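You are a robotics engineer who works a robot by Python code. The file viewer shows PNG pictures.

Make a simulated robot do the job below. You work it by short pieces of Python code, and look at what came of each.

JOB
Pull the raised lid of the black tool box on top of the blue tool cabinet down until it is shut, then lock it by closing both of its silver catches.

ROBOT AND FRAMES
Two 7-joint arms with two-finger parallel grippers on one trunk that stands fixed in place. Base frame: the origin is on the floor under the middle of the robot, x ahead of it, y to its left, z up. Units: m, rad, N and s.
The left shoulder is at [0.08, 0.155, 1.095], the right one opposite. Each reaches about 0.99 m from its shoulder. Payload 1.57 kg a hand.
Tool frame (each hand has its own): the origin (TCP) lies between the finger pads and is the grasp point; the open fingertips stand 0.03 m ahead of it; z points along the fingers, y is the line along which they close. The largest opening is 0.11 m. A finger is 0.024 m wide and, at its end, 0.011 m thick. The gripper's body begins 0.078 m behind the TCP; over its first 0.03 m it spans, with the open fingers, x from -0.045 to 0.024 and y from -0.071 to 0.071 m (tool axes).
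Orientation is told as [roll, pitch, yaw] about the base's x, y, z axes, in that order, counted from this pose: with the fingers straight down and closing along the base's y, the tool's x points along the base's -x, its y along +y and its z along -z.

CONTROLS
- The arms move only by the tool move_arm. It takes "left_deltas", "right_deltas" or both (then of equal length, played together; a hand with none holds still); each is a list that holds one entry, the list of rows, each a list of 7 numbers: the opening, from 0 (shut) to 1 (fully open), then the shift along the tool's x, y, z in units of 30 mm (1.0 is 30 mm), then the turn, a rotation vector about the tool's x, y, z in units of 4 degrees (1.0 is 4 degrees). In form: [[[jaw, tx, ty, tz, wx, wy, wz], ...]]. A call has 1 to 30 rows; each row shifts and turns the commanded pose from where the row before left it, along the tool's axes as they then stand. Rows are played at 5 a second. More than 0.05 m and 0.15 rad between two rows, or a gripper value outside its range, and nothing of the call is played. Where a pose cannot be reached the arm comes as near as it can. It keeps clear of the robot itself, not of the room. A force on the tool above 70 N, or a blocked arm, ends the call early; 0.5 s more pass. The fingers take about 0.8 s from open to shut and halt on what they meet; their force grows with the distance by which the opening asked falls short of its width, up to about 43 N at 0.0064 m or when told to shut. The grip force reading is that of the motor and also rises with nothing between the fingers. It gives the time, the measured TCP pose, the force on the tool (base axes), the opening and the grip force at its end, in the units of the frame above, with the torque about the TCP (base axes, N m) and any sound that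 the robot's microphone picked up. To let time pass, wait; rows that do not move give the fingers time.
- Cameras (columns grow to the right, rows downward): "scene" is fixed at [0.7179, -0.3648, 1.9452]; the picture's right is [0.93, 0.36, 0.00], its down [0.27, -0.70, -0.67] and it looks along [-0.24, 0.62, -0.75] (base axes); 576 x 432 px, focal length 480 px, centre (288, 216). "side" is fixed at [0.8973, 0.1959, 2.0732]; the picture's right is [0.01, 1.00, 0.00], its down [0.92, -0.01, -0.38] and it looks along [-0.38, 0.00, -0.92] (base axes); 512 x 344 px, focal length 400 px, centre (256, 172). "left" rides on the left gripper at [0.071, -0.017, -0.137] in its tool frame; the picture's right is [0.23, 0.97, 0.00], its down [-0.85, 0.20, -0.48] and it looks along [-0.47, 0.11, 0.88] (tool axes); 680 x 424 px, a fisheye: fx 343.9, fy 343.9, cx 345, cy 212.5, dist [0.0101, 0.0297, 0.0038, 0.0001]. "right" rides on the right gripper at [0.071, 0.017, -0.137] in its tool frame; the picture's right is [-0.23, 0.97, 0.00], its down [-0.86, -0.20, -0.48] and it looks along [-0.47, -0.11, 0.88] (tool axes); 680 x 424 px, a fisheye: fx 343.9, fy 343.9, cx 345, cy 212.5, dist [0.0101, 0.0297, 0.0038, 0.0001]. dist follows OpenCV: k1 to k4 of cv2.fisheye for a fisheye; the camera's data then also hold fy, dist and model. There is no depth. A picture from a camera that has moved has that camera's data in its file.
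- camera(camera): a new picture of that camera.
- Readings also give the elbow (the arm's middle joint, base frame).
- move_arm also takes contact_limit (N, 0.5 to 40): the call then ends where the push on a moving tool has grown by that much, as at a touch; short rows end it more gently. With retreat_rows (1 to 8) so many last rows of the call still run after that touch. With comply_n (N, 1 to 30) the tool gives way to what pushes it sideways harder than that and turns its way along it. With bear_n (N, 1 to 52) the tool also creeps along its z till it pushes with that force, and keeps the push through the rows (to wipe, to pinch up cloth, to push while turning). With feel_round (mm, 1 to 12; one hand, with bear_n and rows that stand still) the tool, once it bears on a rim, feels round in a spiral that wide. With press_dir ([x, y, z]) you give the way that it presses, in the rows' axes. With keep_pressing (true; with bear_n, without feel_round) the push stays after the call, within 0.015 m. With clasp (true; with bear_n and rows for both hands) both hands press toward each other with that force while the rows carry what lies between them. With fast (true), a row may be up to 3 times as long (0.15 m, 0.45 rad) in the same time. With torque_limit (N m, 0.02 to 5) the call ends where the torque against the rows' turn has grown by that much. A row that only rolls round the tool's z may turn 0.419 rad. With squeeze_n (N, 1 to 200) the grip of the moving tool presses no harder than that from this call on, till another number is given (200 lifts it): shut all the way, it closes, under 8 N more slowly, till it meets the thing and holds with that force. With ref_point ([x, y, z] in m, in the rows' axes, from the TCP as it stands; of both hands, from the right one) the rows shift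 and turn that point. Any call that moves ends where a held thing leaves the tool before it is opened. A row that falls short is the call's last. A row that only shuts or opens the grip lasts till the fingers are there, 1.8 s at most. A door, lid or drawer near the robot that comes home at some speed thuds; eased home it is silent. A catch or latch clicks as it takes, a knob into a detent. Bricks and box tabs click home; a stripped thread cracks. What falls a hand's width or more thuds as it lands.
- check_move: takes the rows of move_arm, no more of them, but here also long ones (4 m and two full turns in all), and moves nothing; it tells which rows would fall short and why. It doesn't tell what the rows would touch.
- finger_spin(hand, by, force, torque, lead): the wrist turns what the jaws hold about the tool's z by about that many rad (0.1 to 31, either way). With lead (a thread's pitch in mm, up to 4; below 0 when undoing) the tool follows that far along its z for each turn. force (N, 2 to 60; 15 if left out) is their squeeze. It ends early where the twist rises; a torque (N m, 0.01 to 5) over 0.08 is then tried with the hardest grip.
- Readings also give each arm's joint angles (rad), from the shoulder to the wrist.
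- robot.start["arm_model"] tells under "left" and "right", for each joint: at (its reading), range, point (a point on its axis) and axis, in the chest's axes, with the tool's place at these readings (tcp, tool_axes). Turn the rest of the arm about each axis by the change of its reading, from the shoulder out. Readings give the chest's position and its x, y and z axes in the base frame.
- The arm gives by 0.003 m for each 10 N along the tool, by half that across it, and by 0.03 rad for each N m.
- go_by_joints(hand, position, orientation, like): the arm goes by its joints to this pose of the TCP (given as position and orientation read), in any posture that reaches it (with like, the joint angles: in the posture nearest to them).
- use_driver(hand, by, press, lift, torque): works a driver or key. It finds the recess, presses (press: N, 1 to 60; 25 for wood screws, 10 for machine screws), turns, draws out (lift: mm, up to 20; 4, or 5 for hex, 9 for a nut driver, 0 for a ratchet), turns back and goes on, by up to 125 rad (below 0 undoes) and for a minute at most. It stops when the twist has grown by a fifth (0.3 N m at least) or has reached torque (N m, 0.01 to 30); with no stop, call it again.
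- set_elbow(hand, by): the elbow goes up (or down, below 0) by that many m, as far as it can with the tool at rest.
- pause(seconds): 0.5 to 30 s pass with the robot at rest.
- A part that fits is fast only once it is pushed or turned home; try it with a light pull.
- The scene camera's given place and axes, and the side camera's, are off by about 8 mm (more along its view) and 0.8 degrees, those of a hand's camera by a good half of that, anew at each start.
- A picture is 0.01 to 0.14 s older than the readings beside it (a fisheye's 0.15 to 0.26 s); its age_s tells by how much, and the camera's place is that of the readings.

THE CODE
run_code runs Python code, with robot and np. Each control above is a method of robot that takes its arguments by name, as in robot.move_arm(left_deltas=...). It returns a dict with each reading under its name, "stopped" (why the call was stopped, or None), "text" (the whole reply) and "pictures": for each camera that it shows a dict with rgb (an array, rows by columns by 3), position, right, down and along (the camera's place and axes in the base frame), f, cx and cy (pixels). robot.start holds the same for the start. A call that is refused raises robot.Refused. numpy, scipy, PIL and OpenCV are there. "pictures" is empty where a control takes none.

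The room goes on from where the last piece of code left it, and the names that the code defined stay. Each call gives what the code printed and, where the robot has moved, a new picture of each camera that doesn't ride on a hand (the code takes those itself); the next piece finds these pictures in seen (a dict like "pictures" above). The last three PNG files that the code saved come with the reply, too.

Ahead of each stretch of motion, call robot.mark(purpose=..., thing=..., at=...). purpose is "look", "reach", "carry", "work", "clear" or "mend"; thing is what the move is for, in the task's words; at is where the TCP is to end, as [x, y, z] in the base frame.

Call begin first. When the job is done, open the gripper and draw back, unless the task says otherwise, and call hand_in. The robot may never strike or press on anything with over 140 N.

Request:
begin()

```text
The code runs in /workdir/runs/start0.
clock: 0.0
left_position: [0.3867, 0.196, 1.4285]
left_orientation: [0.0, 0.0, -0.001]
left_ft_force: [1.6, -0.1, -0.2]
left_ft_torque: [-0.01, -0.03, 0.04]
left_finger_gap: 0.1104
left_finger_force: 0.1
left_joint angles: [0.979, -0.143, 0.934, 1.206, -0.049, 2.011, -0.072]
left_elbow: [0.0852, 0.1688, 1.4883]
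right_position: [0.3414, -0.1028, 1.4283]
right_orientation: [0.0, -0.002, -0.002]
right_ft_force: [-0.2, -0.1, 0.3]
right_ft_torque: [-0.03, 0.02, 0.01]
right_finger_gap: 0.1099
right_finger_force: 0.0
right_joint angles: [0.588, -0.223, 0.799, 1.316, 0.002, 2.011, 0.195]
right_elbow: [0.0469, -0.1579, 1.4854]
chest position: [0.0822, -0.0005, 1.0949]
chest axes: [[1.0, -0.0004, -0.0018], [0.0004, 1.0, -0.0002], [0.0018, 0.0002, 1.0]]
at 0 s; pictures: scene, side
```

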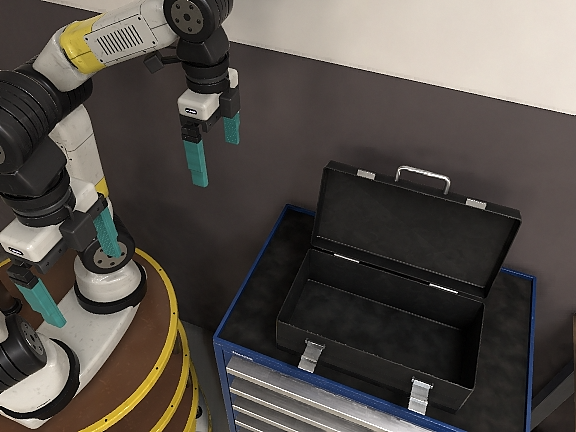

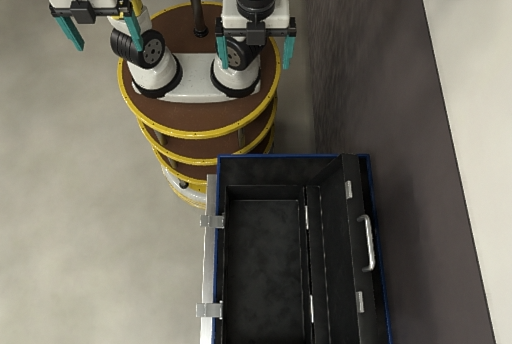

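```python
from PIL import Image
import cv2, json
print(robot.start.keys())
print(robot.start['arm_model'])
P={}
for c in ['scene','side','left','right']:
    r=robot.camera(camera=c)
    P[c]=r['pictures'][c]
    print(c,{k:v for k,v in P[c].items() if k!='rgb'})
def save(p,name,box=None,s=3):
    im=Image.fromarray(np.asarray(p['rgb']).astype('uint8'))
    if box: im=im.crop(box)
    im=im.resize((int(im.width*s),int(im.height*s)),Image.BICUBIC); im.save(name)
save(P['scene'],'a.png',(256,140,556,432),4)
save(P['side'],'b.png',(180,140,400,344),5)
im=np.vstack([P['left']['rgb'],P['right']['rgb']]); Image.fromarray(im).save('c.png')
```

```text
dict_keys(['stopped', 'text', 'clock', 'left_position', 'left_orientation', 'left_ft_force', 'left_ft_torque', 'left_finger_gap', 'left_finger_force', 'left_joint angles', 'left_elbow', 'right_position', 'right_orientation', 'right_ft_force', 'right_ft_torque', 'right_finger_gap', 'right_finger_force', 'right_joint angles', 'right_elbow', 'chest position', 'chest axes', 'pictures', 'arm_model'])
{'left': {'at': [0.97983, -0.14312, 0.93375, 1.20585, -0.04957, 2.01027, -0.07226], 'range': [[-2.25147, 2.25147], [-1.46608, 2.05949], [-2.56563, 2.56563], [0.03491, 2.56563], [-2.86234, 2.86234], [-2.00713, 2.00713], [-3.00197, 3.00197]], 'point': [[-0.0017, 0.1309, -0.1478], [-0.002, 0.1548, 0.0003], [-0.0116, 0.1596, 0.1175], [0.0045, 0.1728, 0.3939], [0.0881, 0.1807, 0.4765], [0.3012, 0.1961, 0.578], [0.3015, 0.1961, 0.508]], 'axis': [[-0.0018, 0.1591, 0.9872], [-0.8302, 0.5501, -0.0902], [0.0813, -0.0406, -0.9959], [-0.0505, 0.9977, -0.0448], [-0.9008, -0.0649, -0.4293], [-0.0718, 0.9974, 0.0], [-0.0042, -0.0003, 1.0]], 'slides': [False, False, False, False, False, False, False], 'tcp': [0.3022, 0.1961, 0.335], 'tool_axes': [[-1.0,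 0.0004, -0.0042], [0.0004, 1.0, 0.0003], [0.0042, 0.0003, -1.0]]}, 'right': {'at': [0.5887, -0.2227, 0.79866, 1.31511, 0.00192, 2.01062, 0.19635], 'range': [[-2.25147, 2.25147], [-1.46608, 2.05949], [-2.56563, 2.56563], [0.03491, 2.56563], [-2.86234, 2.86234], [-2.00713, 2.00713], [-3.00197, 3.00197]], 'point': [[-0.0017, -0.1313, -0.1478], [-0.002, -0.1552, 0.0002], [-0.0238, -0.1592, 0.1158], [-0.0376, -0.1614, 0.3927], [0.0446, -0.1449, 0.4754], [0.2539, -0.1034, 0.5773], [0.2543, -0.1033, 0.5073]], 'axis': [[0.0018, 0.1595, -0.9872], [0.555, 0.821, 0.1336], [-0.1855, -0.0345, 0.982], [-0.1937, 0.9811, -0.0021], [0.8852, 0.1757, 0.4308], [-0.1945, 0.9809, -0.0004], [0.0056, 0.0007, -1.0]], 'slides': [False, False, False, False, False, False, False], 'tcp': [0.2553, -0.1032, 0.3343], 'tool_axes': [[-1.0, 0.0005, -0.0056], [0.0005, 1.0, 0.0007], [0.0056, 0.0007, -1.0]]}}
scene {'position': array([ 0.7179, -0.3648,  1.9452]), 'right': array([0.9329, 0.36  , 0.    ]), 'down': array([ 0.2683, -0.6952, -0.6668]), 'along': array([-0.2401,  0.6221, -0.7452]), 'f': 479.5, 'cx': 288.0, 'cy': 216.0, 'age_s': 0.025}
side {'position': array([0.8973, 0.1959, 2.0732]), 'right': array([0.0054, 1.    , 0.    ]), 'down': array([ 0.9248, -0.005 , -0.3804]), 'along': array([-0.3804,  0.0021, -0.9248]), 'f': 399.7, 'cx': 256.0, 'cy': 172.0, 'age_s': 0.039}
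left {'position': array([0.3157, 0.1798, 1.5656]), 'right': array([-2.264e-01,  9.740e-01, -7.000e-04]), 'down': array([0.8553, 0.1992, 0.4783]), 'along': array([ 0.466 ,  0.1077, -0.8782]), 'f': 343.9, 'cx': 345.0, 'cy': 212.5, 'fy': 343.9, 'dist': array([0.0101, 0.0297, 0.0038, 0.0001]), 'model': 'fisheye', 'age_s': 0.18}
right {'position': array([ 0.2696, -0.0861,  1.5643]), 'right': array([0.229 , 0.9734, 0.0017]), 'down': array([ 0.8532, -0.2016,  0.4811]), 'along': array([ 0.4686, -0.1087, -0.8767]), 'f': 343.9, 'cx': 345.0, 'cy': 212.5, 'fy': 343.9, 'dist': array([0.0101, 0.0297, 0.0038, 0.0001]), 'model': 'fisheye', 'age_s': 0.208}
at 0 s; pictures: a.png, b.png, c.png
```

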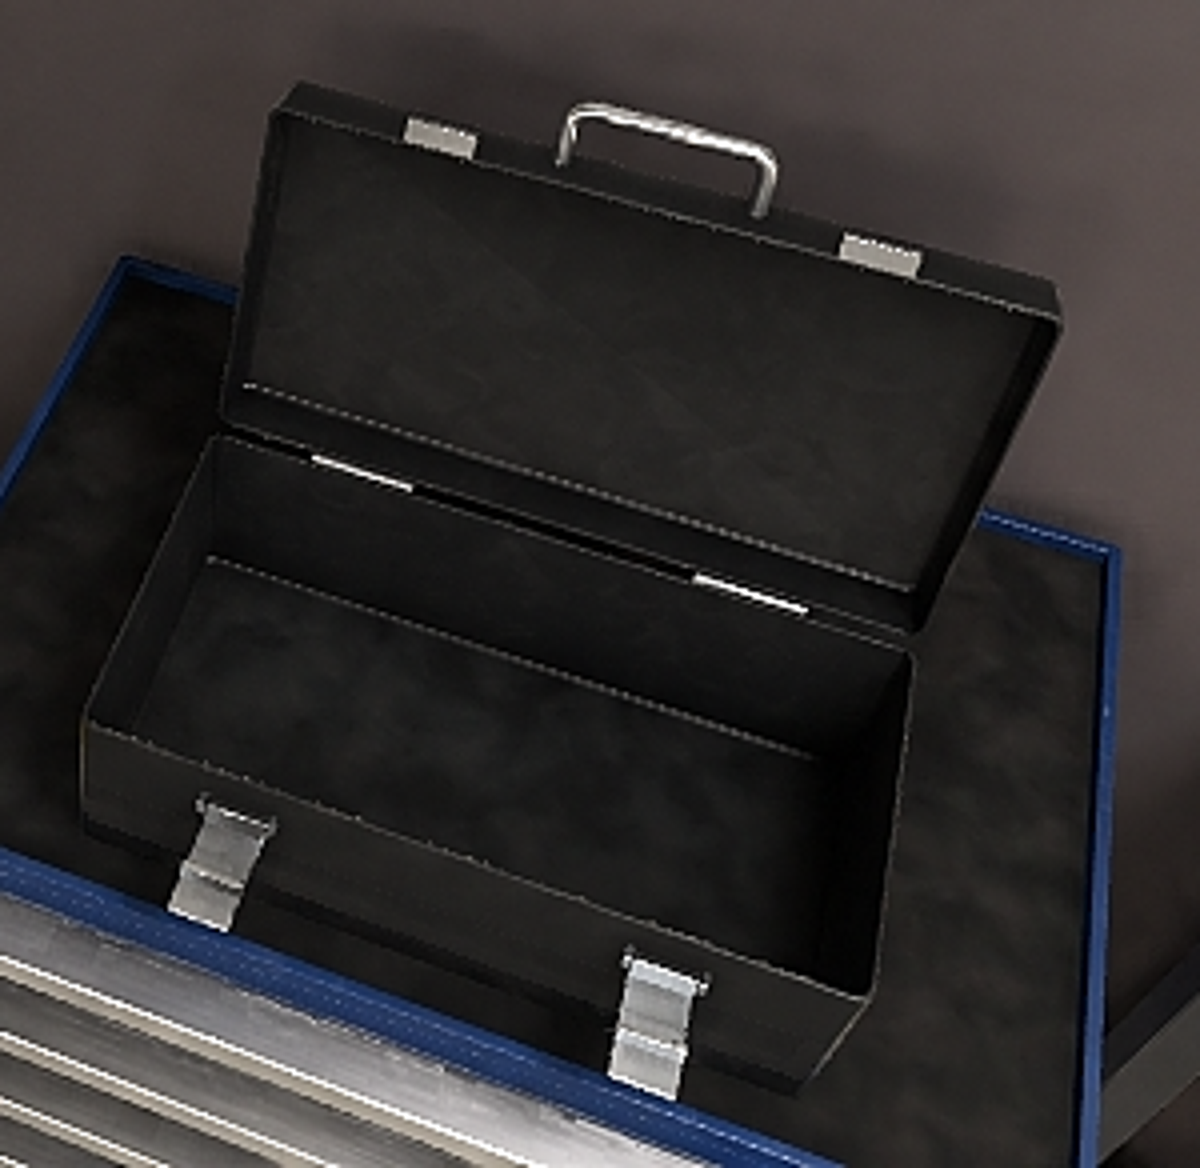

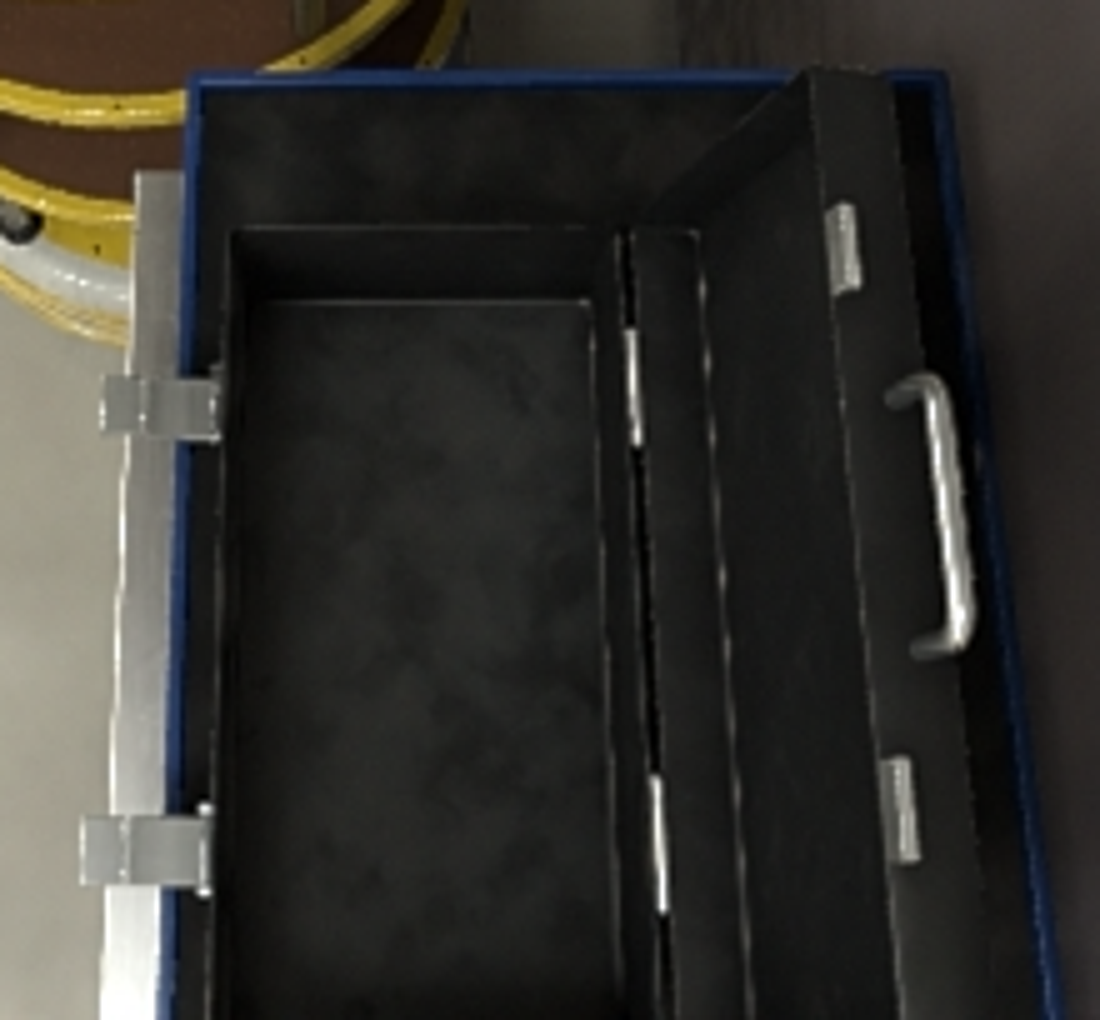

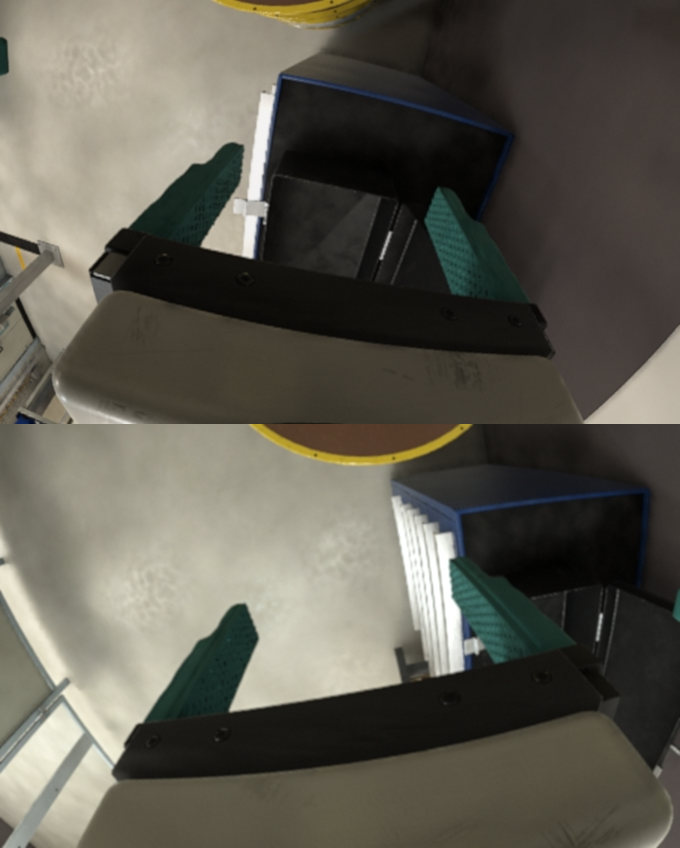

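```python
def ray(p,u,v):
    x=(u-p['cx'])/p['f']; y=(v-p['cy'])/p.get('fy',p['f'])
    if p.get('model')=='fisheye':
        q=cv2.fisheye.undistortPoints(np.array([[[x,y]]],float),np.eye(3),np.array(p['dist'],float))[0,0]; x,y=q
    d=x*np.array(p['right'])+y*np.array(p['down'])+np.array(p['along'])
    return np.array(p['position'],float),d/np.linalg.norm(d)
def tri(rs):
    A=np.zeros((3,3));b=np.zeros(3)
    for o,d in rs:
        M=np.eye(3)-np.outer(d,d);A+=M;b+=M@o
    X=np.linalg.solve(A,b)
    return X,[np.linalg.norm(np.cross(X-o,d)) for o,d in rs]
def proj(p,X):
    d=np.array(X,float)-p['position']; x,y,z=d@p['right'],d@p['down'],d@p['along']
    if p.get('model')=='fisheye':
        r=np.hypot(x,y); th=np.arctan2(r,z); k=p['dist']
        td=th*(1+k[0]*th**2+k[1]*th**4+k[2]*th**6+k[3]*th**8)
        return np.array([p['cx']+p['f']*td*x/r,p['cy']+p['fy']*td*y/r])
    return np.array([p['cx']+p['f']*x/z,p['cy']+p['f']*y/z])
F={'rimFL':((88,718),(232,230)),'rimBL':((218,435),(617,232)),'lidlipL':((275,110),(810,72)),'lidtopL':((300,82),(885,72)),
'h1a':((313,457),(630,330)),'h1b':((412,489),(637,446)),'h2a':((695,578),(655,776)),'h2b':((807,611),(664,912)),
'hbL':((562,163),(892,398)),'hbR':((760,213),(917,650)),'hcL':((580,107),(932,383)),'hcR':((770,155),(962,635)),
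'c1ta':((168,910),(102,376)),'c1tb':((228,930),(101,434)),'c2ta':((609,1075),(83,817)),'c2tb':((677,1098),(81,883)),
'c1ma':((185,868),(143,378)),'c1mb':((243,886),(141,435)),'c2ma':((617,1028),(127,817)),'c2mb':((686,1048),(125,883)),
'c1pa':((200,803),(216,368)),'c1pb':((273,826),(214,442)),'c2pa':((628,957),(206,805)),'c2pb':((707,983),(205,895)),
'k1a':((408,118),(850,203)),'k1b':((477,132),(860,289)),'k2a':((845,235),(908,758)),'k2b':((920,253),(918,860)),
'k1c':((404,141),(828,208)),'k2d':((917,277),(893,862)),
'cabBL':((125,258),(945,72)),'floorBL':((210,558),(590,302))}
X={}
for k,(a,b) in F.items():
    X[k],e=tri([ray(P['scene'],256+a[0]/4,140+a[1]/4),ray(P['side'],180+b[0]/5,140+b[1]/5)])
    print(k,X[k].round(4),np.round(e,4))
save(P['left'],'a.png',(200,50,540,300),4)
save(P['right'],'b.png',(400,30,680,380),3)
save(P['scene'],'c.png',(280,320,450,425),8)
```

```text
rimFL [0.5091 0.1153 1.0266] [0.0005 0.0005]
rimBL [0.5076 0.3316 1.0149] [0.0009 0.0009]
lidlipL [0.509  0.3975 1.2289] [0.002 0.002]
lidtopL [0.5101 0.4329 1.2234] [0.0052 0.0052]
h1a [0.5666 0.3354 1.0166] [0.0016 0.0016]
h1b [0.6297 0.3366 1.0121] [0.0005 0.0005]
h2a [0.8005 0.3372 1.0075] [0. 0.]
h2b [0.8651 0.3382 1.0066] [0.0006 0.0006]
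hbL [0.6644 0.4211 1.2218] [0.003 0.003]
hbR [0.7716 0.4209 1.2213] [0.0017 0.0017]
hcL [0.6668 0.4299 1.2556] [0.0025 0.0025]
hcR [0.7689 0.4322 1.2516] [0.0003 0.0003]
c1ta [0.5832 0.0425 0.9953] [0.0003 0.0003]
c1tb [0.616  0.0435 0.995 ] [0.0006 0.0006]
c2ta [0.8157 0.0434 0.9885] [0.0019 0.0019]
c2tb [0.8484 0.044  0.9896] [0.0014 0.0014]
c1ma [0.5846 0.0659 0.998 ] [0.001 0.001]
c1mb [0.6169 0.0664 0.9998] [0.0016 0.0016]
c2ma [0.8153 0.0666 0.9908] [0.0027 0.0027]
c2mb [0.8481 0.0673 0.9949] [0.0021 0.0021]
c1pa [0.5783 0.1059 0.9939] [0.0005 0.0005]
c1pb [0.6202 0.1063 0.9955] [0.0013 0.0013]
c2pa [0.8114 0.1065 0.9888] [0.0006 0.0006]
c2pb [0.8534 0.1076 0.9874] [0.0024 0.0024]
k1a [0.5799 0.4068 1.2396] [0.0034 0.0034]
k1b [0.619  0.4076 1.2403] [0.0019 0.0019]
k2a [0.8152 0.4105 1.2302] [0.0009 0.0009]
k2b [0.8535 0.4106 1.2305] [0. 0.]
k1c [0.5801 0.3985 1.2309] [0.0045 0.0045]
k2d [0.8546 0.4024 1.2218] [0.0009 0.0009]
cabBL [0.3518 0.5683 0.8821] [0.0045 0.0045]
floorBL [0.5072 0.3287 0.8864] [0.0015 0.0015]
at 0 s; pictures: a.png, b.png, c.png
```

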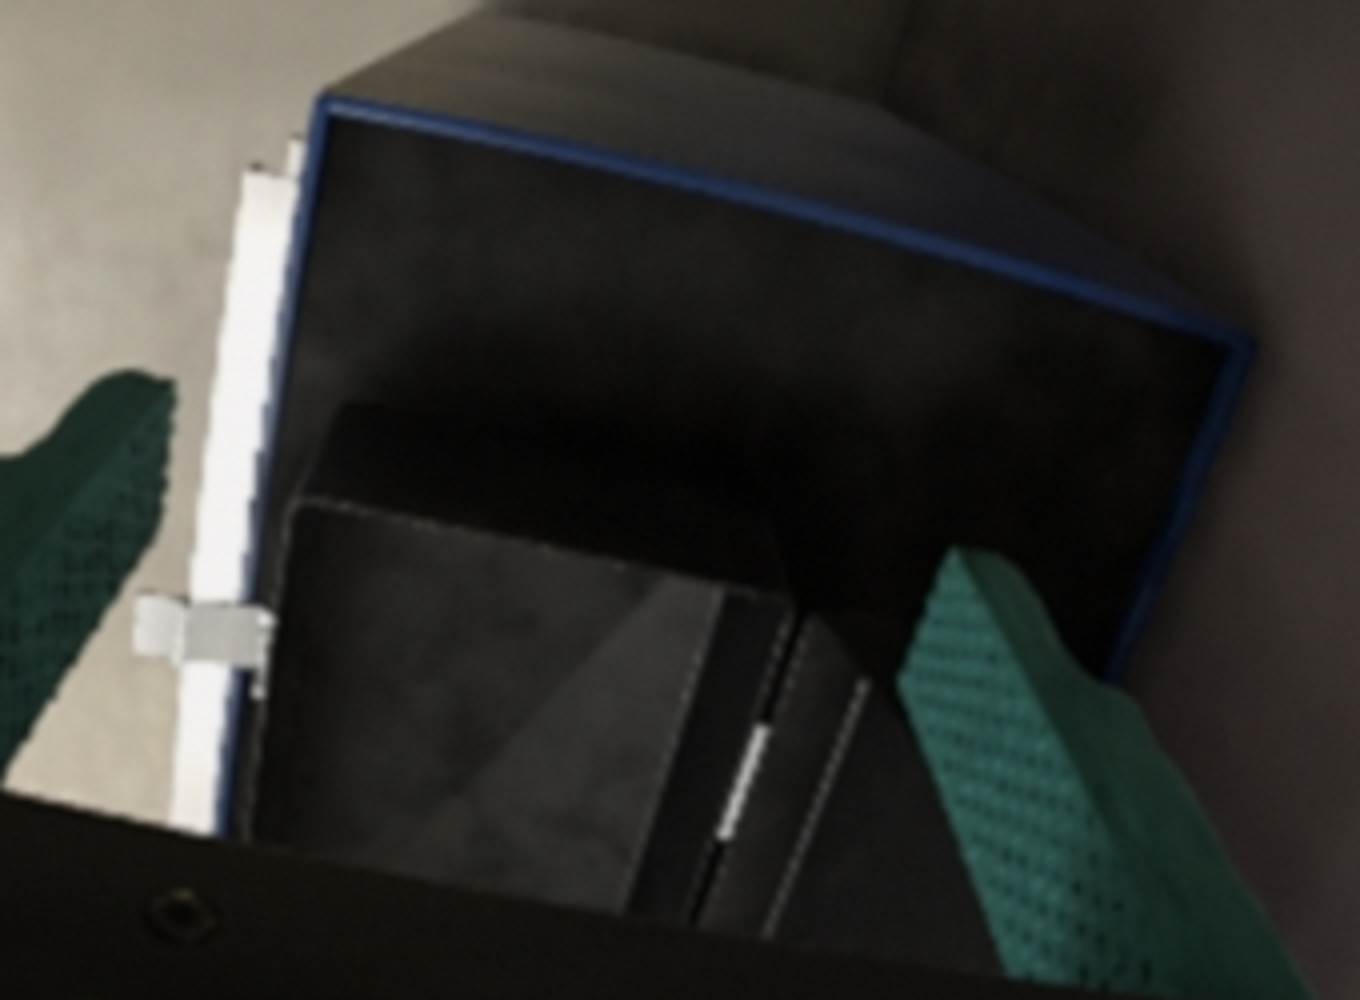

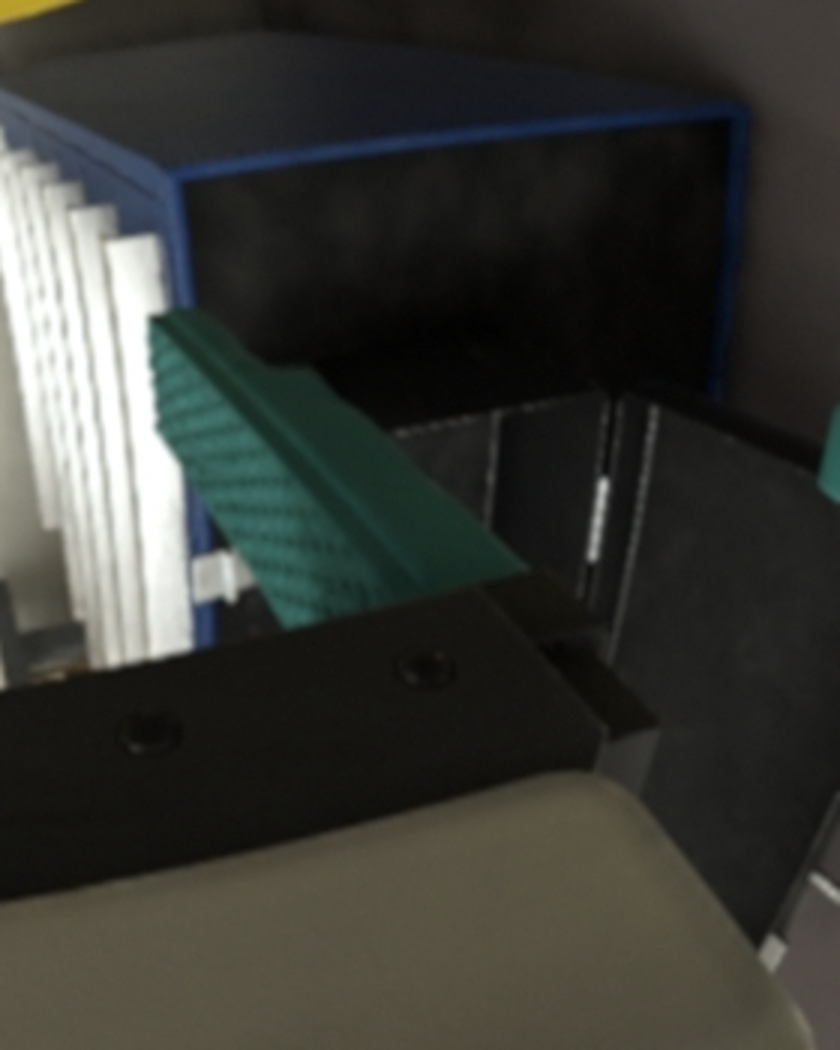

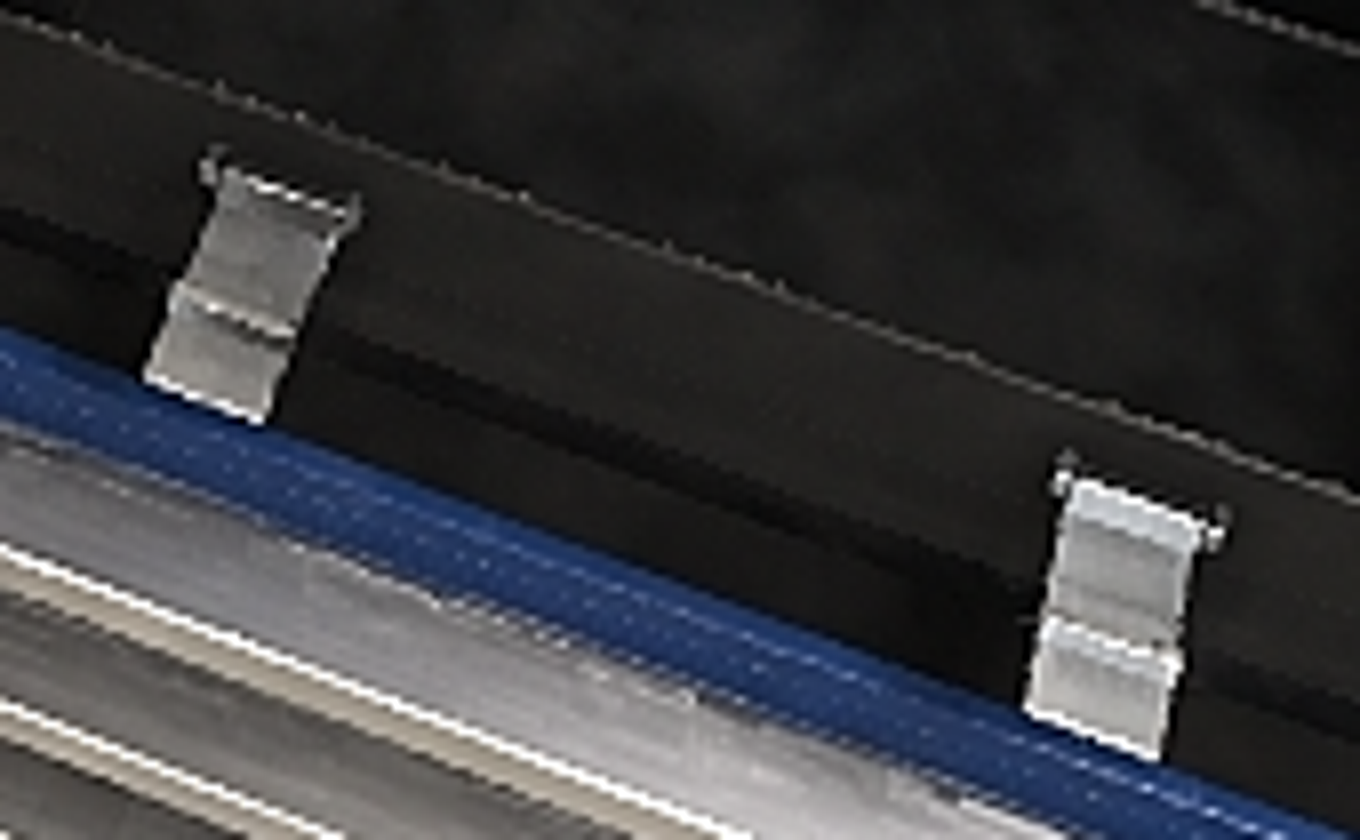

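```python
from scipy.spatial.transform import Rotation as Rot, Slerp
R0=np.diag([-1.,1,-1])
def Rof(o): return Rot.from_euler('xyz',o).as_matrix()@R0
def oof(R): return Rot.from_matrix(R@R0.T).as_euler('xyz')
from PIL import ImageDraw
def over(p,name,pts,box=None,s=3,gain=1):
    a=np.asarray(p['rgb']).astype(float)
    if gain!=1: a=255*(a/255)**(1/gain)
    im=Image.fromarray(a.astype('uint8'))
    if box is None: box=(0,0,im.width,im.height)
    im=im.crop(box); im=im.resize((int(im.width*s),int(im.height*s)),Image.BICUBIC)
    d=ImageDraw.Draw(im)
    for q in pts:
        u=(proj(p,q)-np.array(box[:2]))*s
        d.ellipse([u[0]-2,u[1]-2,u[0]+2,u[1]+2],fill='red')
    im.save(name)
S=robot.start
pts=[]
for h in ['left','right']:
    R=Rof(S[h+'_orientation']);t=np.array(S[h+'_position'])
    for sy in (-1,1):
        for sx in (-1,1):
            q=t+R@np.array([sx*.012,sy*.055,.03]);pts.append(q)
            print(h,sy,sx,proj(P['scene'],q).round(1),proj(P['side'],q).round(1))
over(P['scene'],'a.png',pts,(0,100,260,340),5)
over(P['side'],'b.png',pts,(40,0,310,90),5)
over(P['left'],'c.png',pts,(150,100,550,300),3)
```

```text
left -1 -1 [218.5 172.3] [227.7  71.7]
left -1 1 [205.7 168.8] [228.  62.]
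left 1 -1 [245.9 133.5] [281.7  71.5]
left 1 1 [233.9 130.5] [281.4  61.8]
right -1 -1 [ 83.9 310.5] [84.3 54.3]
right -1 1 [ 68.7 304.7] [86.1 45. ]
right 1 -1 [131.6 248.2] [137.3  54.1]
right 1 1 [117.5 243.5] [138.5  44.9]
at 0 s; pictures: a.png, b.png, c.png
```

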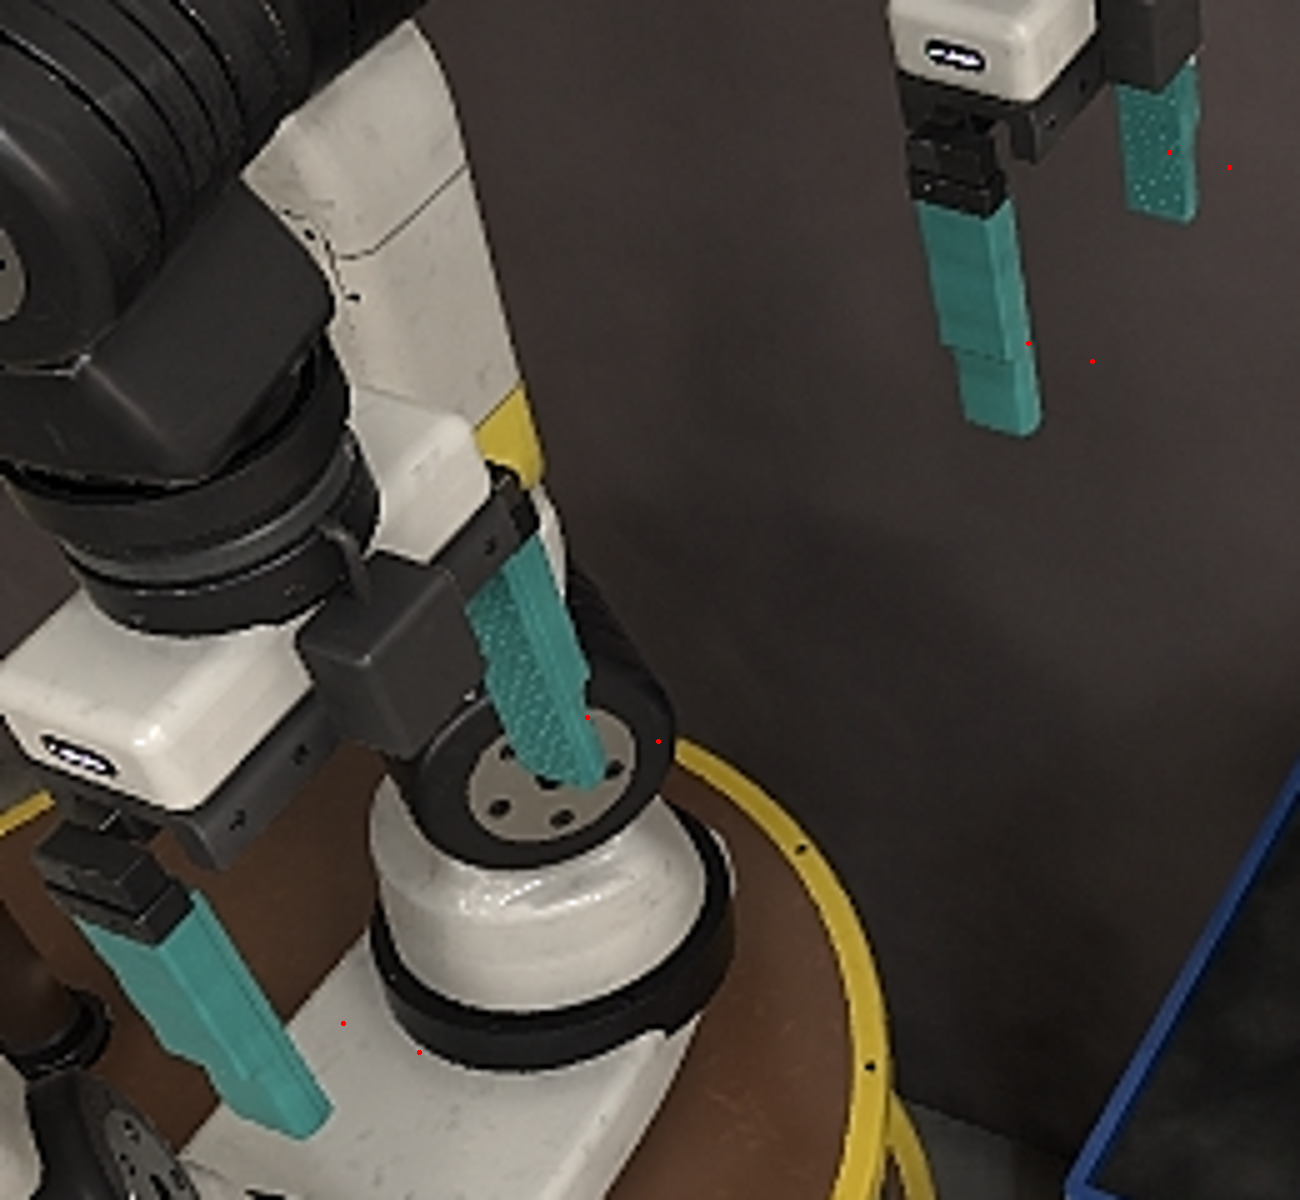

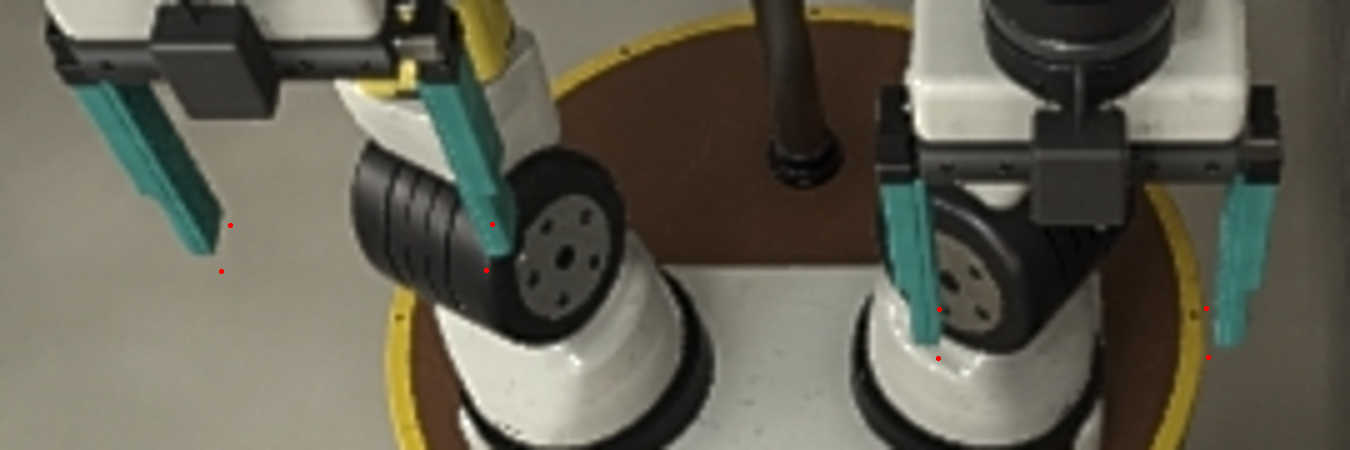

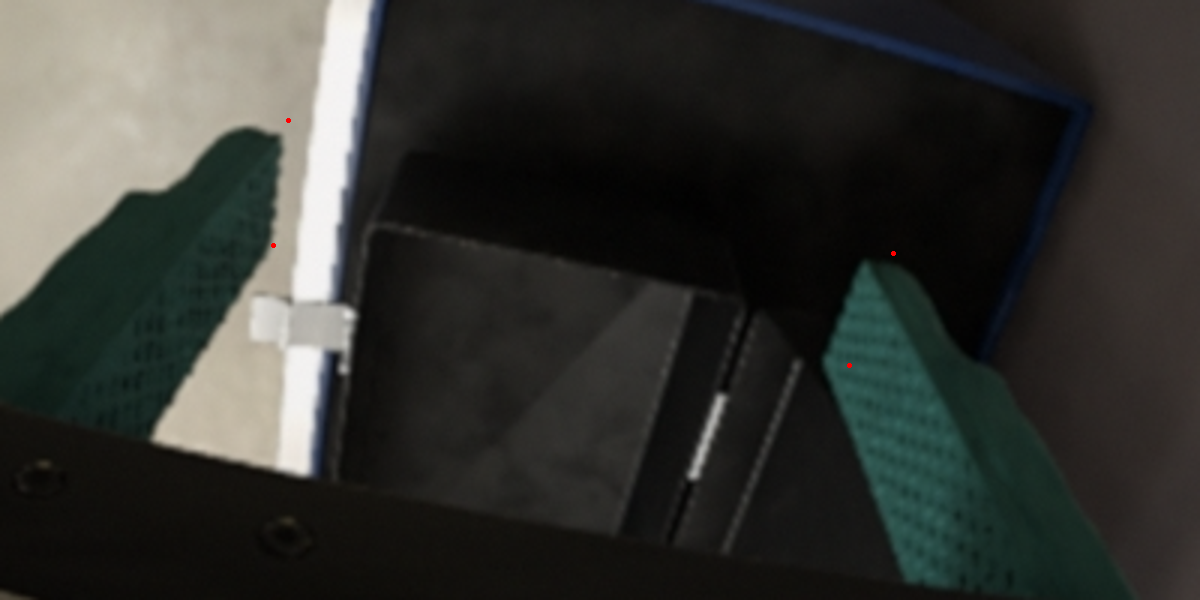

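```python
from scipy.optimize import least_squares
def adj(p,c):
    B=np.array([p['right'],p['down'],p['along']],float).T
    U,_,Vt=np.linalg.svd(B);B=U@Vt
    B2=B@Rot.from_rotvec(c[3:6]).as_matrix()
    q=dict(p);q['position']=np.array(p['position'])+B@c[:3];q['right'],q['down'],q['along']=B2.T
    return q
OBS=[] # (cam, pic, name or xyz, uv, sigma)
def add(cam,pic,box,s,d,sig=0.7):
    for k,v in d.items(): OBS.append((cam,pic,k,np.array(box)+np.array(v)/s,sig))
add('scene',P['scene'],(256,140),4,{k:v[0] for k,v in F.items() if k not in('lidtopL',)})
add('side',P['side'],(180,140),5,{k:v[1] for k,v in F.items()})
add('scene',P['scene'],(256,140),4,{'cabBR':(1120,550),'rimFR':(868,998),'rimBR':(914,655),'lidlipR':(1060,320),'lidtopR':(1055,283),'lidtopL':(300,82)})
add('scene',P['scene'],(0,100),5,{'cabFL':(1066,1192)})
add('side',P['side'],(180,140),5,{'cabFL':(188,73)})
add('left',P['left'],(200,50),4,{'rimFL':(297,500),'rimBL':(790,603),'h1a':(763,727),'h1b':(724,838),'c1ta':(138,595),'c1tb':(135,652),'cabBL':(1255,343),'cabFL':(322,95)})
add('right',P['right'],(400,30),3,{'cabFL':(172,170),'cabBL':(746,104),'h1a':(603,479),'h1b':(594,561),'rimBL':(610,392),'c1ta':(193,558),'c1tb':(195,602)})
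K={}
def tip(S,h,sy,sx):
    return np.array(S[h+'_position'])+Rof(S[h+'_orientation'])@np.array([sx*.011,sy*S[h+'_finger_gap']/2,.03])
for h in ['left','right']:
    for sy in(-1,1):
        for sx in (-1,1): K[f'{h}{sy}{sx}']=tip(S,h,sy,sx)
add('scene',P['scene'],(0,100),5,{'left-1-1':(1042,420),'left1-1':(1184,222),'left11':(1128,208),'right-1-1':(332,1112),'right1-1':(587,790),'right11':(525,768)},1)
add('side',P['side'],(40,0),5,{'left-1-1':(939,344),'left1-1':(1214,346),'right-1-1':(214,254),'right-11':(222,213),'right1-1':(487,254)},1)
add('left',P['left'],(150,100),3,{'left-11':(281,136),'left-1-1':(272,243),'left11':(866,262),'left1-1':(824,360)},2)
add('right',P['right'],(400,30),3,{'right11':(150,318),'right1-1':(157,430)},2)
add('right',P['right'],(0,-424),1,{'right-11':(246,605),'right-1-1':(258,638)},2)
M0=dict(cx=.716,hy=.336,hz=1.012,psi=0,W=.208,yF=-.22,yB=-.004,zr=0,ly=.06,lz=.21,ty=.097,tz=.2,ha=.149,hb=.085,hbx=.053,hby=.085,hbz=.21,hcx=.051,hcy=.095,hcz=.24,cc=.116,cw=.016,cty=-.293,ctz=-.02,cmy=-.27,cmz=-.016,pw=.021,cpy=-.23,cpz=-.022,kw=.019,ky=.072,kz=.222,k2y=.064,k2z=.215,fz=-.13,fy=-.006,fx=.206,cab0=.35,cab1=1.05,cabB=.568,cabF=.08,cabz=.88,cpsi=0)
names=list(M0)
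def model(m):
    L={'rimFL':(-m['W'],m['yF'],m['zr']),'rimFR':(m['W'],m['yF'],m['zr']),'rimBL':(-m['W'],m['yB'],m['zr']),'rimBR':(m['W'],m['yB'],m['zr']),
    'lidlipL':(-m['W'],m['ly'],m['lz']),'lidlipR':(m['W'],m['ly'],m['lz']),'lidtopL':(-m['W'],m['ty'],m['tz']),'lidtopR':(m['W'],m['ty'],m['tz']),
    'h1a':(-m['ha'],0,0),'h1b':(-m['hb'],0,0),'h2a':(m['hb'],0,0),'h2b':(m['ha'],0,0),
    'hbL':(-m['hbx'],m['hby'],m['hbz']),'hbR':(m['hbx'],m['hby'],m['hbz']),'hcL':(-m['hcx'],m['hcy'],m['hcz']),'hcR':(m['hcx'],m['hcy'],m['hcz']),'floorBL':(-m['fx'],m['fy'],m['fz'])}
    for i,s in (('1',-1),('2',1)):
        for a,t in (('a',-1),('b',1)):
            L['c'+i+'t'+a]=(s*m['cc']+t*m['cw'],m['cty'],m['ctz'])
            L['c'+i+'m'+a]=(s*m['cc']+t*m['cw'],m['cmy'],m['cmz'])
            L['c'+i+'p'+a]=(s*m['cc']+t*m['pw'],m['cpy'],m['cpz'])
            L['k'+i+a]=(s*m['cc']+t*m['kw'],m['ky'],m['kz'])
    L['k1c']=(-m['cc']-m['kw'],m['k2y'],m['k2z']);L['k2d']=(m['cc']+m['kw'],m['k2y'],m['k2z'])
    Rz=Rot.from_euler('z',m['psi']).as_matrix();o=np.array([m['cx'],m['hy'],m['hz']])
    G={k:o+Rz@np.array(v) for k,v in L.items()}
    Rc=Rot.from_euler('z',m['cpsi']).as_matrix()
    for k,v in {'cabFL':(m['cab0'],m['cabF']),'cabBL':(m['cab0'],m['cabB']),'cabBR':(m['cab1'],m['cabB'])}.items():
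        G[k]=o+Rc@(np.array([*v,m['cabz']])-o)
    G.update(K);return G
cams=['scene','side','left','right']
def fit():
    global C,M,G
    def res(x):
        C={c:x[6*i:6*i+6] for i,c in enumerate(cams)};G=model(dict(zip(names,x[24:])))
        r=[];cache={}
        for cam,pic,k,uv,sig in OBS:
            if id(pic) not in cache: cache[id(pic)]=adj(pic,C[cam])
            r+=list((proj(cache[id(pic)],G[k])-uv)/sig)
        for c in cams:
            s=np.array([.008,.008,.012,.014,.014,.014])*(1 if c in('scene','side') else .55)
            r+=list(C[c]/s)
        r+=list((x[24:]-np.array([M0[n] for n in names]))/.1)
        return np.array(r)
    sol=least_squares(res,np.r_[np.zeros(24),[M0[n] for n in names]],loss='soft_l1',x_scale=.01)
    x=sol.x;C={c:x[6*i:6*i+6] for i,c in enumerate(cams)};M=dict(zip(names,x[24:]));G=model(M)
    sd=np.sqrt(np.diag(np.linalg.inv(sol.jac.T@sol.jac)))
    for c in cams: print(c,C[c].round(4))
    print({n:(round(float(M[n]),4),round(float(s),4)) for n,s in zip(names,sd[24:])})
    r=sol.fun[:2*len(OBS)].reshape(-1,2)
    print('rms',np.sqrt((r**2).mean()),[(o[0],o[2],e.round(1)) for o,e in zip(OBS,r) if np.abs(e).max()>2])
fit()
```

```text
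scene [ 0.0078 -0.0057  0.0026  0.0187  0.0117 -0.0162]
side [-0.0049 -0.0015  0.0092 -0.0045  0.0045 -0.0008]
left [ 0.0028  0.0001 -0.0088 -0.0003  0.0017  0.0001]
right [-0.0022  0.0035  0.0016 -0.0022  0.0002 -0.006 ]
{'cx': (0.7283, 0.0017), 'hy': (0.3255, 0.0021), 'hz': (1.0842, 0.0029), 'psi': (0.0004, 0.0036), 'W': (0.196, 0.001), 'yF': (-0.2053, 0.0014), 'yB': (-0.0041, 0.0013), 'zr': (-0.0027, 0.0017), 'ly': (0.0571, 0.0021), 'lz': (0.1977, 0.0027), 'ty': (0.0915, 0.0022), 'tz': (0.1902, 0.0028), 'ha': (0.1393, 0.0009), 'hb': (0.0796, 0.0008), 'hbx': (0.0501, 0.0009), 'hby': (0.0774, 0.0019), 'hbz': (0.196, 0.0029), 'hcx': (0.0478, 0.0009), 'hcy': (0.0862, 0.0019), 'hcz': (0.2267, 0.0028), 'cc': (0.1097, 0.0006), 'cw': (0.0153, 0.0004), 'cty': (-0.2727, 0.0014), 'ctz': (-0.0315, 0.0018), 'cmy': (-0.2508, 0.0015), 'cmz': (-0.0269, 0.0026), 'pw': (0.0195, 0.0006), 'cpy': (-0.2135, 0.0014), 'cpz': (-0.0286, 0.0025), 'kw': (0.0182, 0.0005), 'ky': (0.0654, 0.0016), 'kz': (0.2093, 0.0025), 'k2y': (0.0579, 0.0019), 'k2z': (0.2006, 0.003), 'fz': (-0.1203, 0.0054), 'fy': (-0.0058, 0.0027), 'fx': (0.1938, 0.0021), 'cab0': (0.391, 0.0016), 'cab1': (1.0655, 0.004), 'cabB': (0.5393, 0.004), 'cabF': (0.0853, 0.0021), 'cabz': (0.9673, 0.0039), 'cpsi': (-0.0005, 0.0038)}
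rms 0.5030191955621828 []
at 0 s; pictures: none, as the robot has not moved
```

```python
rad=np.radians
def Rat(a,t): return Rot.from_euler('x',rad(a)).as_matrix()@Rot.from_euler('y',-rad(t)).as_matrix()@R0
def mkrows(p,R,way):
    rows=[]
    for q,Q,j in way:
        rows.append([float(j),*map(float,R.T@(q-p)/.03),*map(float,Rot.from_matrix(R.T@Q).as_rotvec()/rad(4))]);p,R=q,Q
    return [rows]
def pose(r,h='left'): return np.array(r[h+'_position'],float),Rof(r[h+'_orientation'])
def bar(phi): # phi: degrees closed from the open place
    return np.array([M['cx'],M['hy'],M['hz']])+Rot.from_euler('x',rad(phi)).apply([0,M['hcy'],M['hcz']])
print('open angle',90+np.degrees(np.arctan2(M['ly'],M['lz'])))
p,R=pose(S)
for t in (25,30,35):
    way=[]
    Q=Rat(3,t);way.append((bar(0)-.078*Q[:,2],Q,.4))
    for f in np.linspace(0,1,9):
        Q=Rat(3+72*f,t);way.append((bar(106*f)-.018*Q[:,2],Q,.1))
    way.append((way[-1][0]-.05*Q[:,2],Q,.3))
    for x in (.838,.6186):
        for y,z in((.03,1.03),(.065,1.03),(.105,1.1),(.04,1.1)):
            way.append((np.array([x,y,z])-.03*Q[:,2],Q,0))
    print(t,robot.check_move(left_deltas=mkrows(p,R,way))['text'])
```

```text
open angle 106.10315229310243
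25 left hand would fall short: row 1, 2 (row 1: the arm is stretched; short by 0.04 m and 0.052 rad; another posture of the arm reaches the last pose)
30 every row is in reach
35 every row is in reach
at 0 s; pictures: scene, side
```

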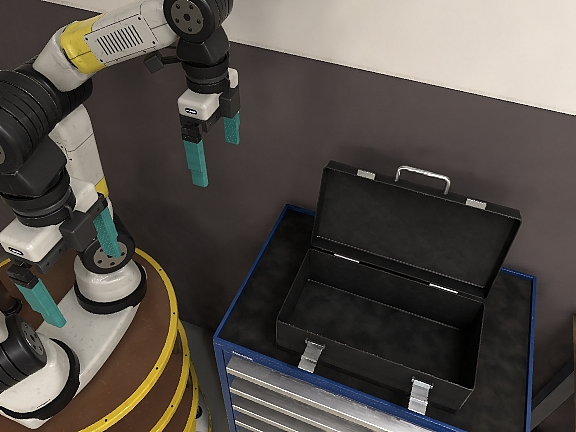

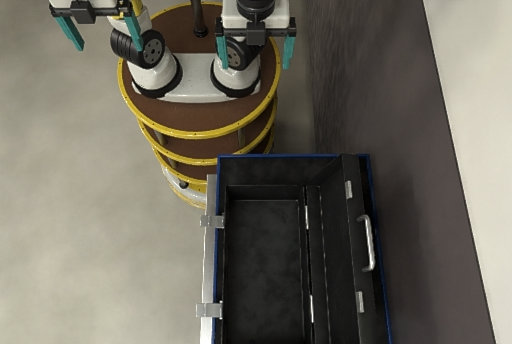

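```python
def line(p,R,q,Q,n,j0,j1,ease=True):
    sl=Slerp([0,1],Rot.from_matrix([R,Q]));w=[]
    for i in range(1,n+1):
        s=i/n
        if ease: s=.4*s+.6*(3*s*s-2*s**3)
        s=min(s,1)
        w.append((p+(q-p)*s,sl(s).as_matrix(),j0+(j1-j0)*s))
    return w
Q=Rat(0,35);q=bar(0)-.07*Q[:,2]
robot.mark(purpose='reach',thing='handle of the tool box lid',at=[float(v) for v in bar(0)-.018*Q[:,2]])
rows=mkrows(p,R,line(p,R,q,Q,12,1,.4))
ck=robot.check_move(left_deltas=rows)['text'];print(ck)
if 'every row' in ck:
    r=robot.move_arm(left_deltas=rows);print(r['text']);cmd=(q,Q)
def shots():
    return {c:robot.camera(camera=c)['pictures'][c] for c in cams}
P1=shots();r1=r
pts=[tip(r,'left',a,b) for a in(-1,1) for b in (-1,1)]+[v for k,v in G.items() if k not in K]
over(adj(P1['left'],C['left']),'a.png',pts,None,2,1.3)
over(adj(P1['scene'],C['scene']),'b.png',pts,(300,60,540,260),5,1.3)
over(adj(P1['side'],C['side']),'c.png',pts,(280,130,440,330),5,1.3)
```

```text
every row is in reach
clock: 3.9
left_position: [0.6878, 0.4113, 1.3695]
left_orientation: [-0.002, -0.61, 0.002]
left_ft_force: [-0.7, 0.3, 0.1]
left_ft_torque: [-0.03, 0.0, 0.0]
left_finger_gap: 0.0439
left_finger_force: 0.0
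left_joint angles: [0.784, 0.489, 0.899, 0.791, -0.473, 1.37, -0.182]
left_elbow: [0.2455, 0.3281, 1.4045]
right_position: [0.3391, -0.1016, 1.4291]
right_orientation: [0.0, -0.002, -0.002]
right_ft_force: [0.4, -0.3, -0.4]
right_ft_torque: [-0.01, 0.04, -0.02]
right_finger_gap: 0.1099
right_finger_force: 0.0
right_joint angles: [0.588, -0.225, 0.798, 1.314, 0.003, 2.012, 0.197]
right_elbow: [0.0469, -0.1579, 1.4854]
left joints allow a turn about the tool's z of: [2.967, -3.316]
chest position: [0.082, 0.0006, 1.0952]
chest axes: [[1.0, 0.0, -0.0023], [0.0, 1.0, -0.0008], [0.0023, 0.0008, 1.0]]
at 4 s; pictures: scene, side, a.png, b.png, c.png
```

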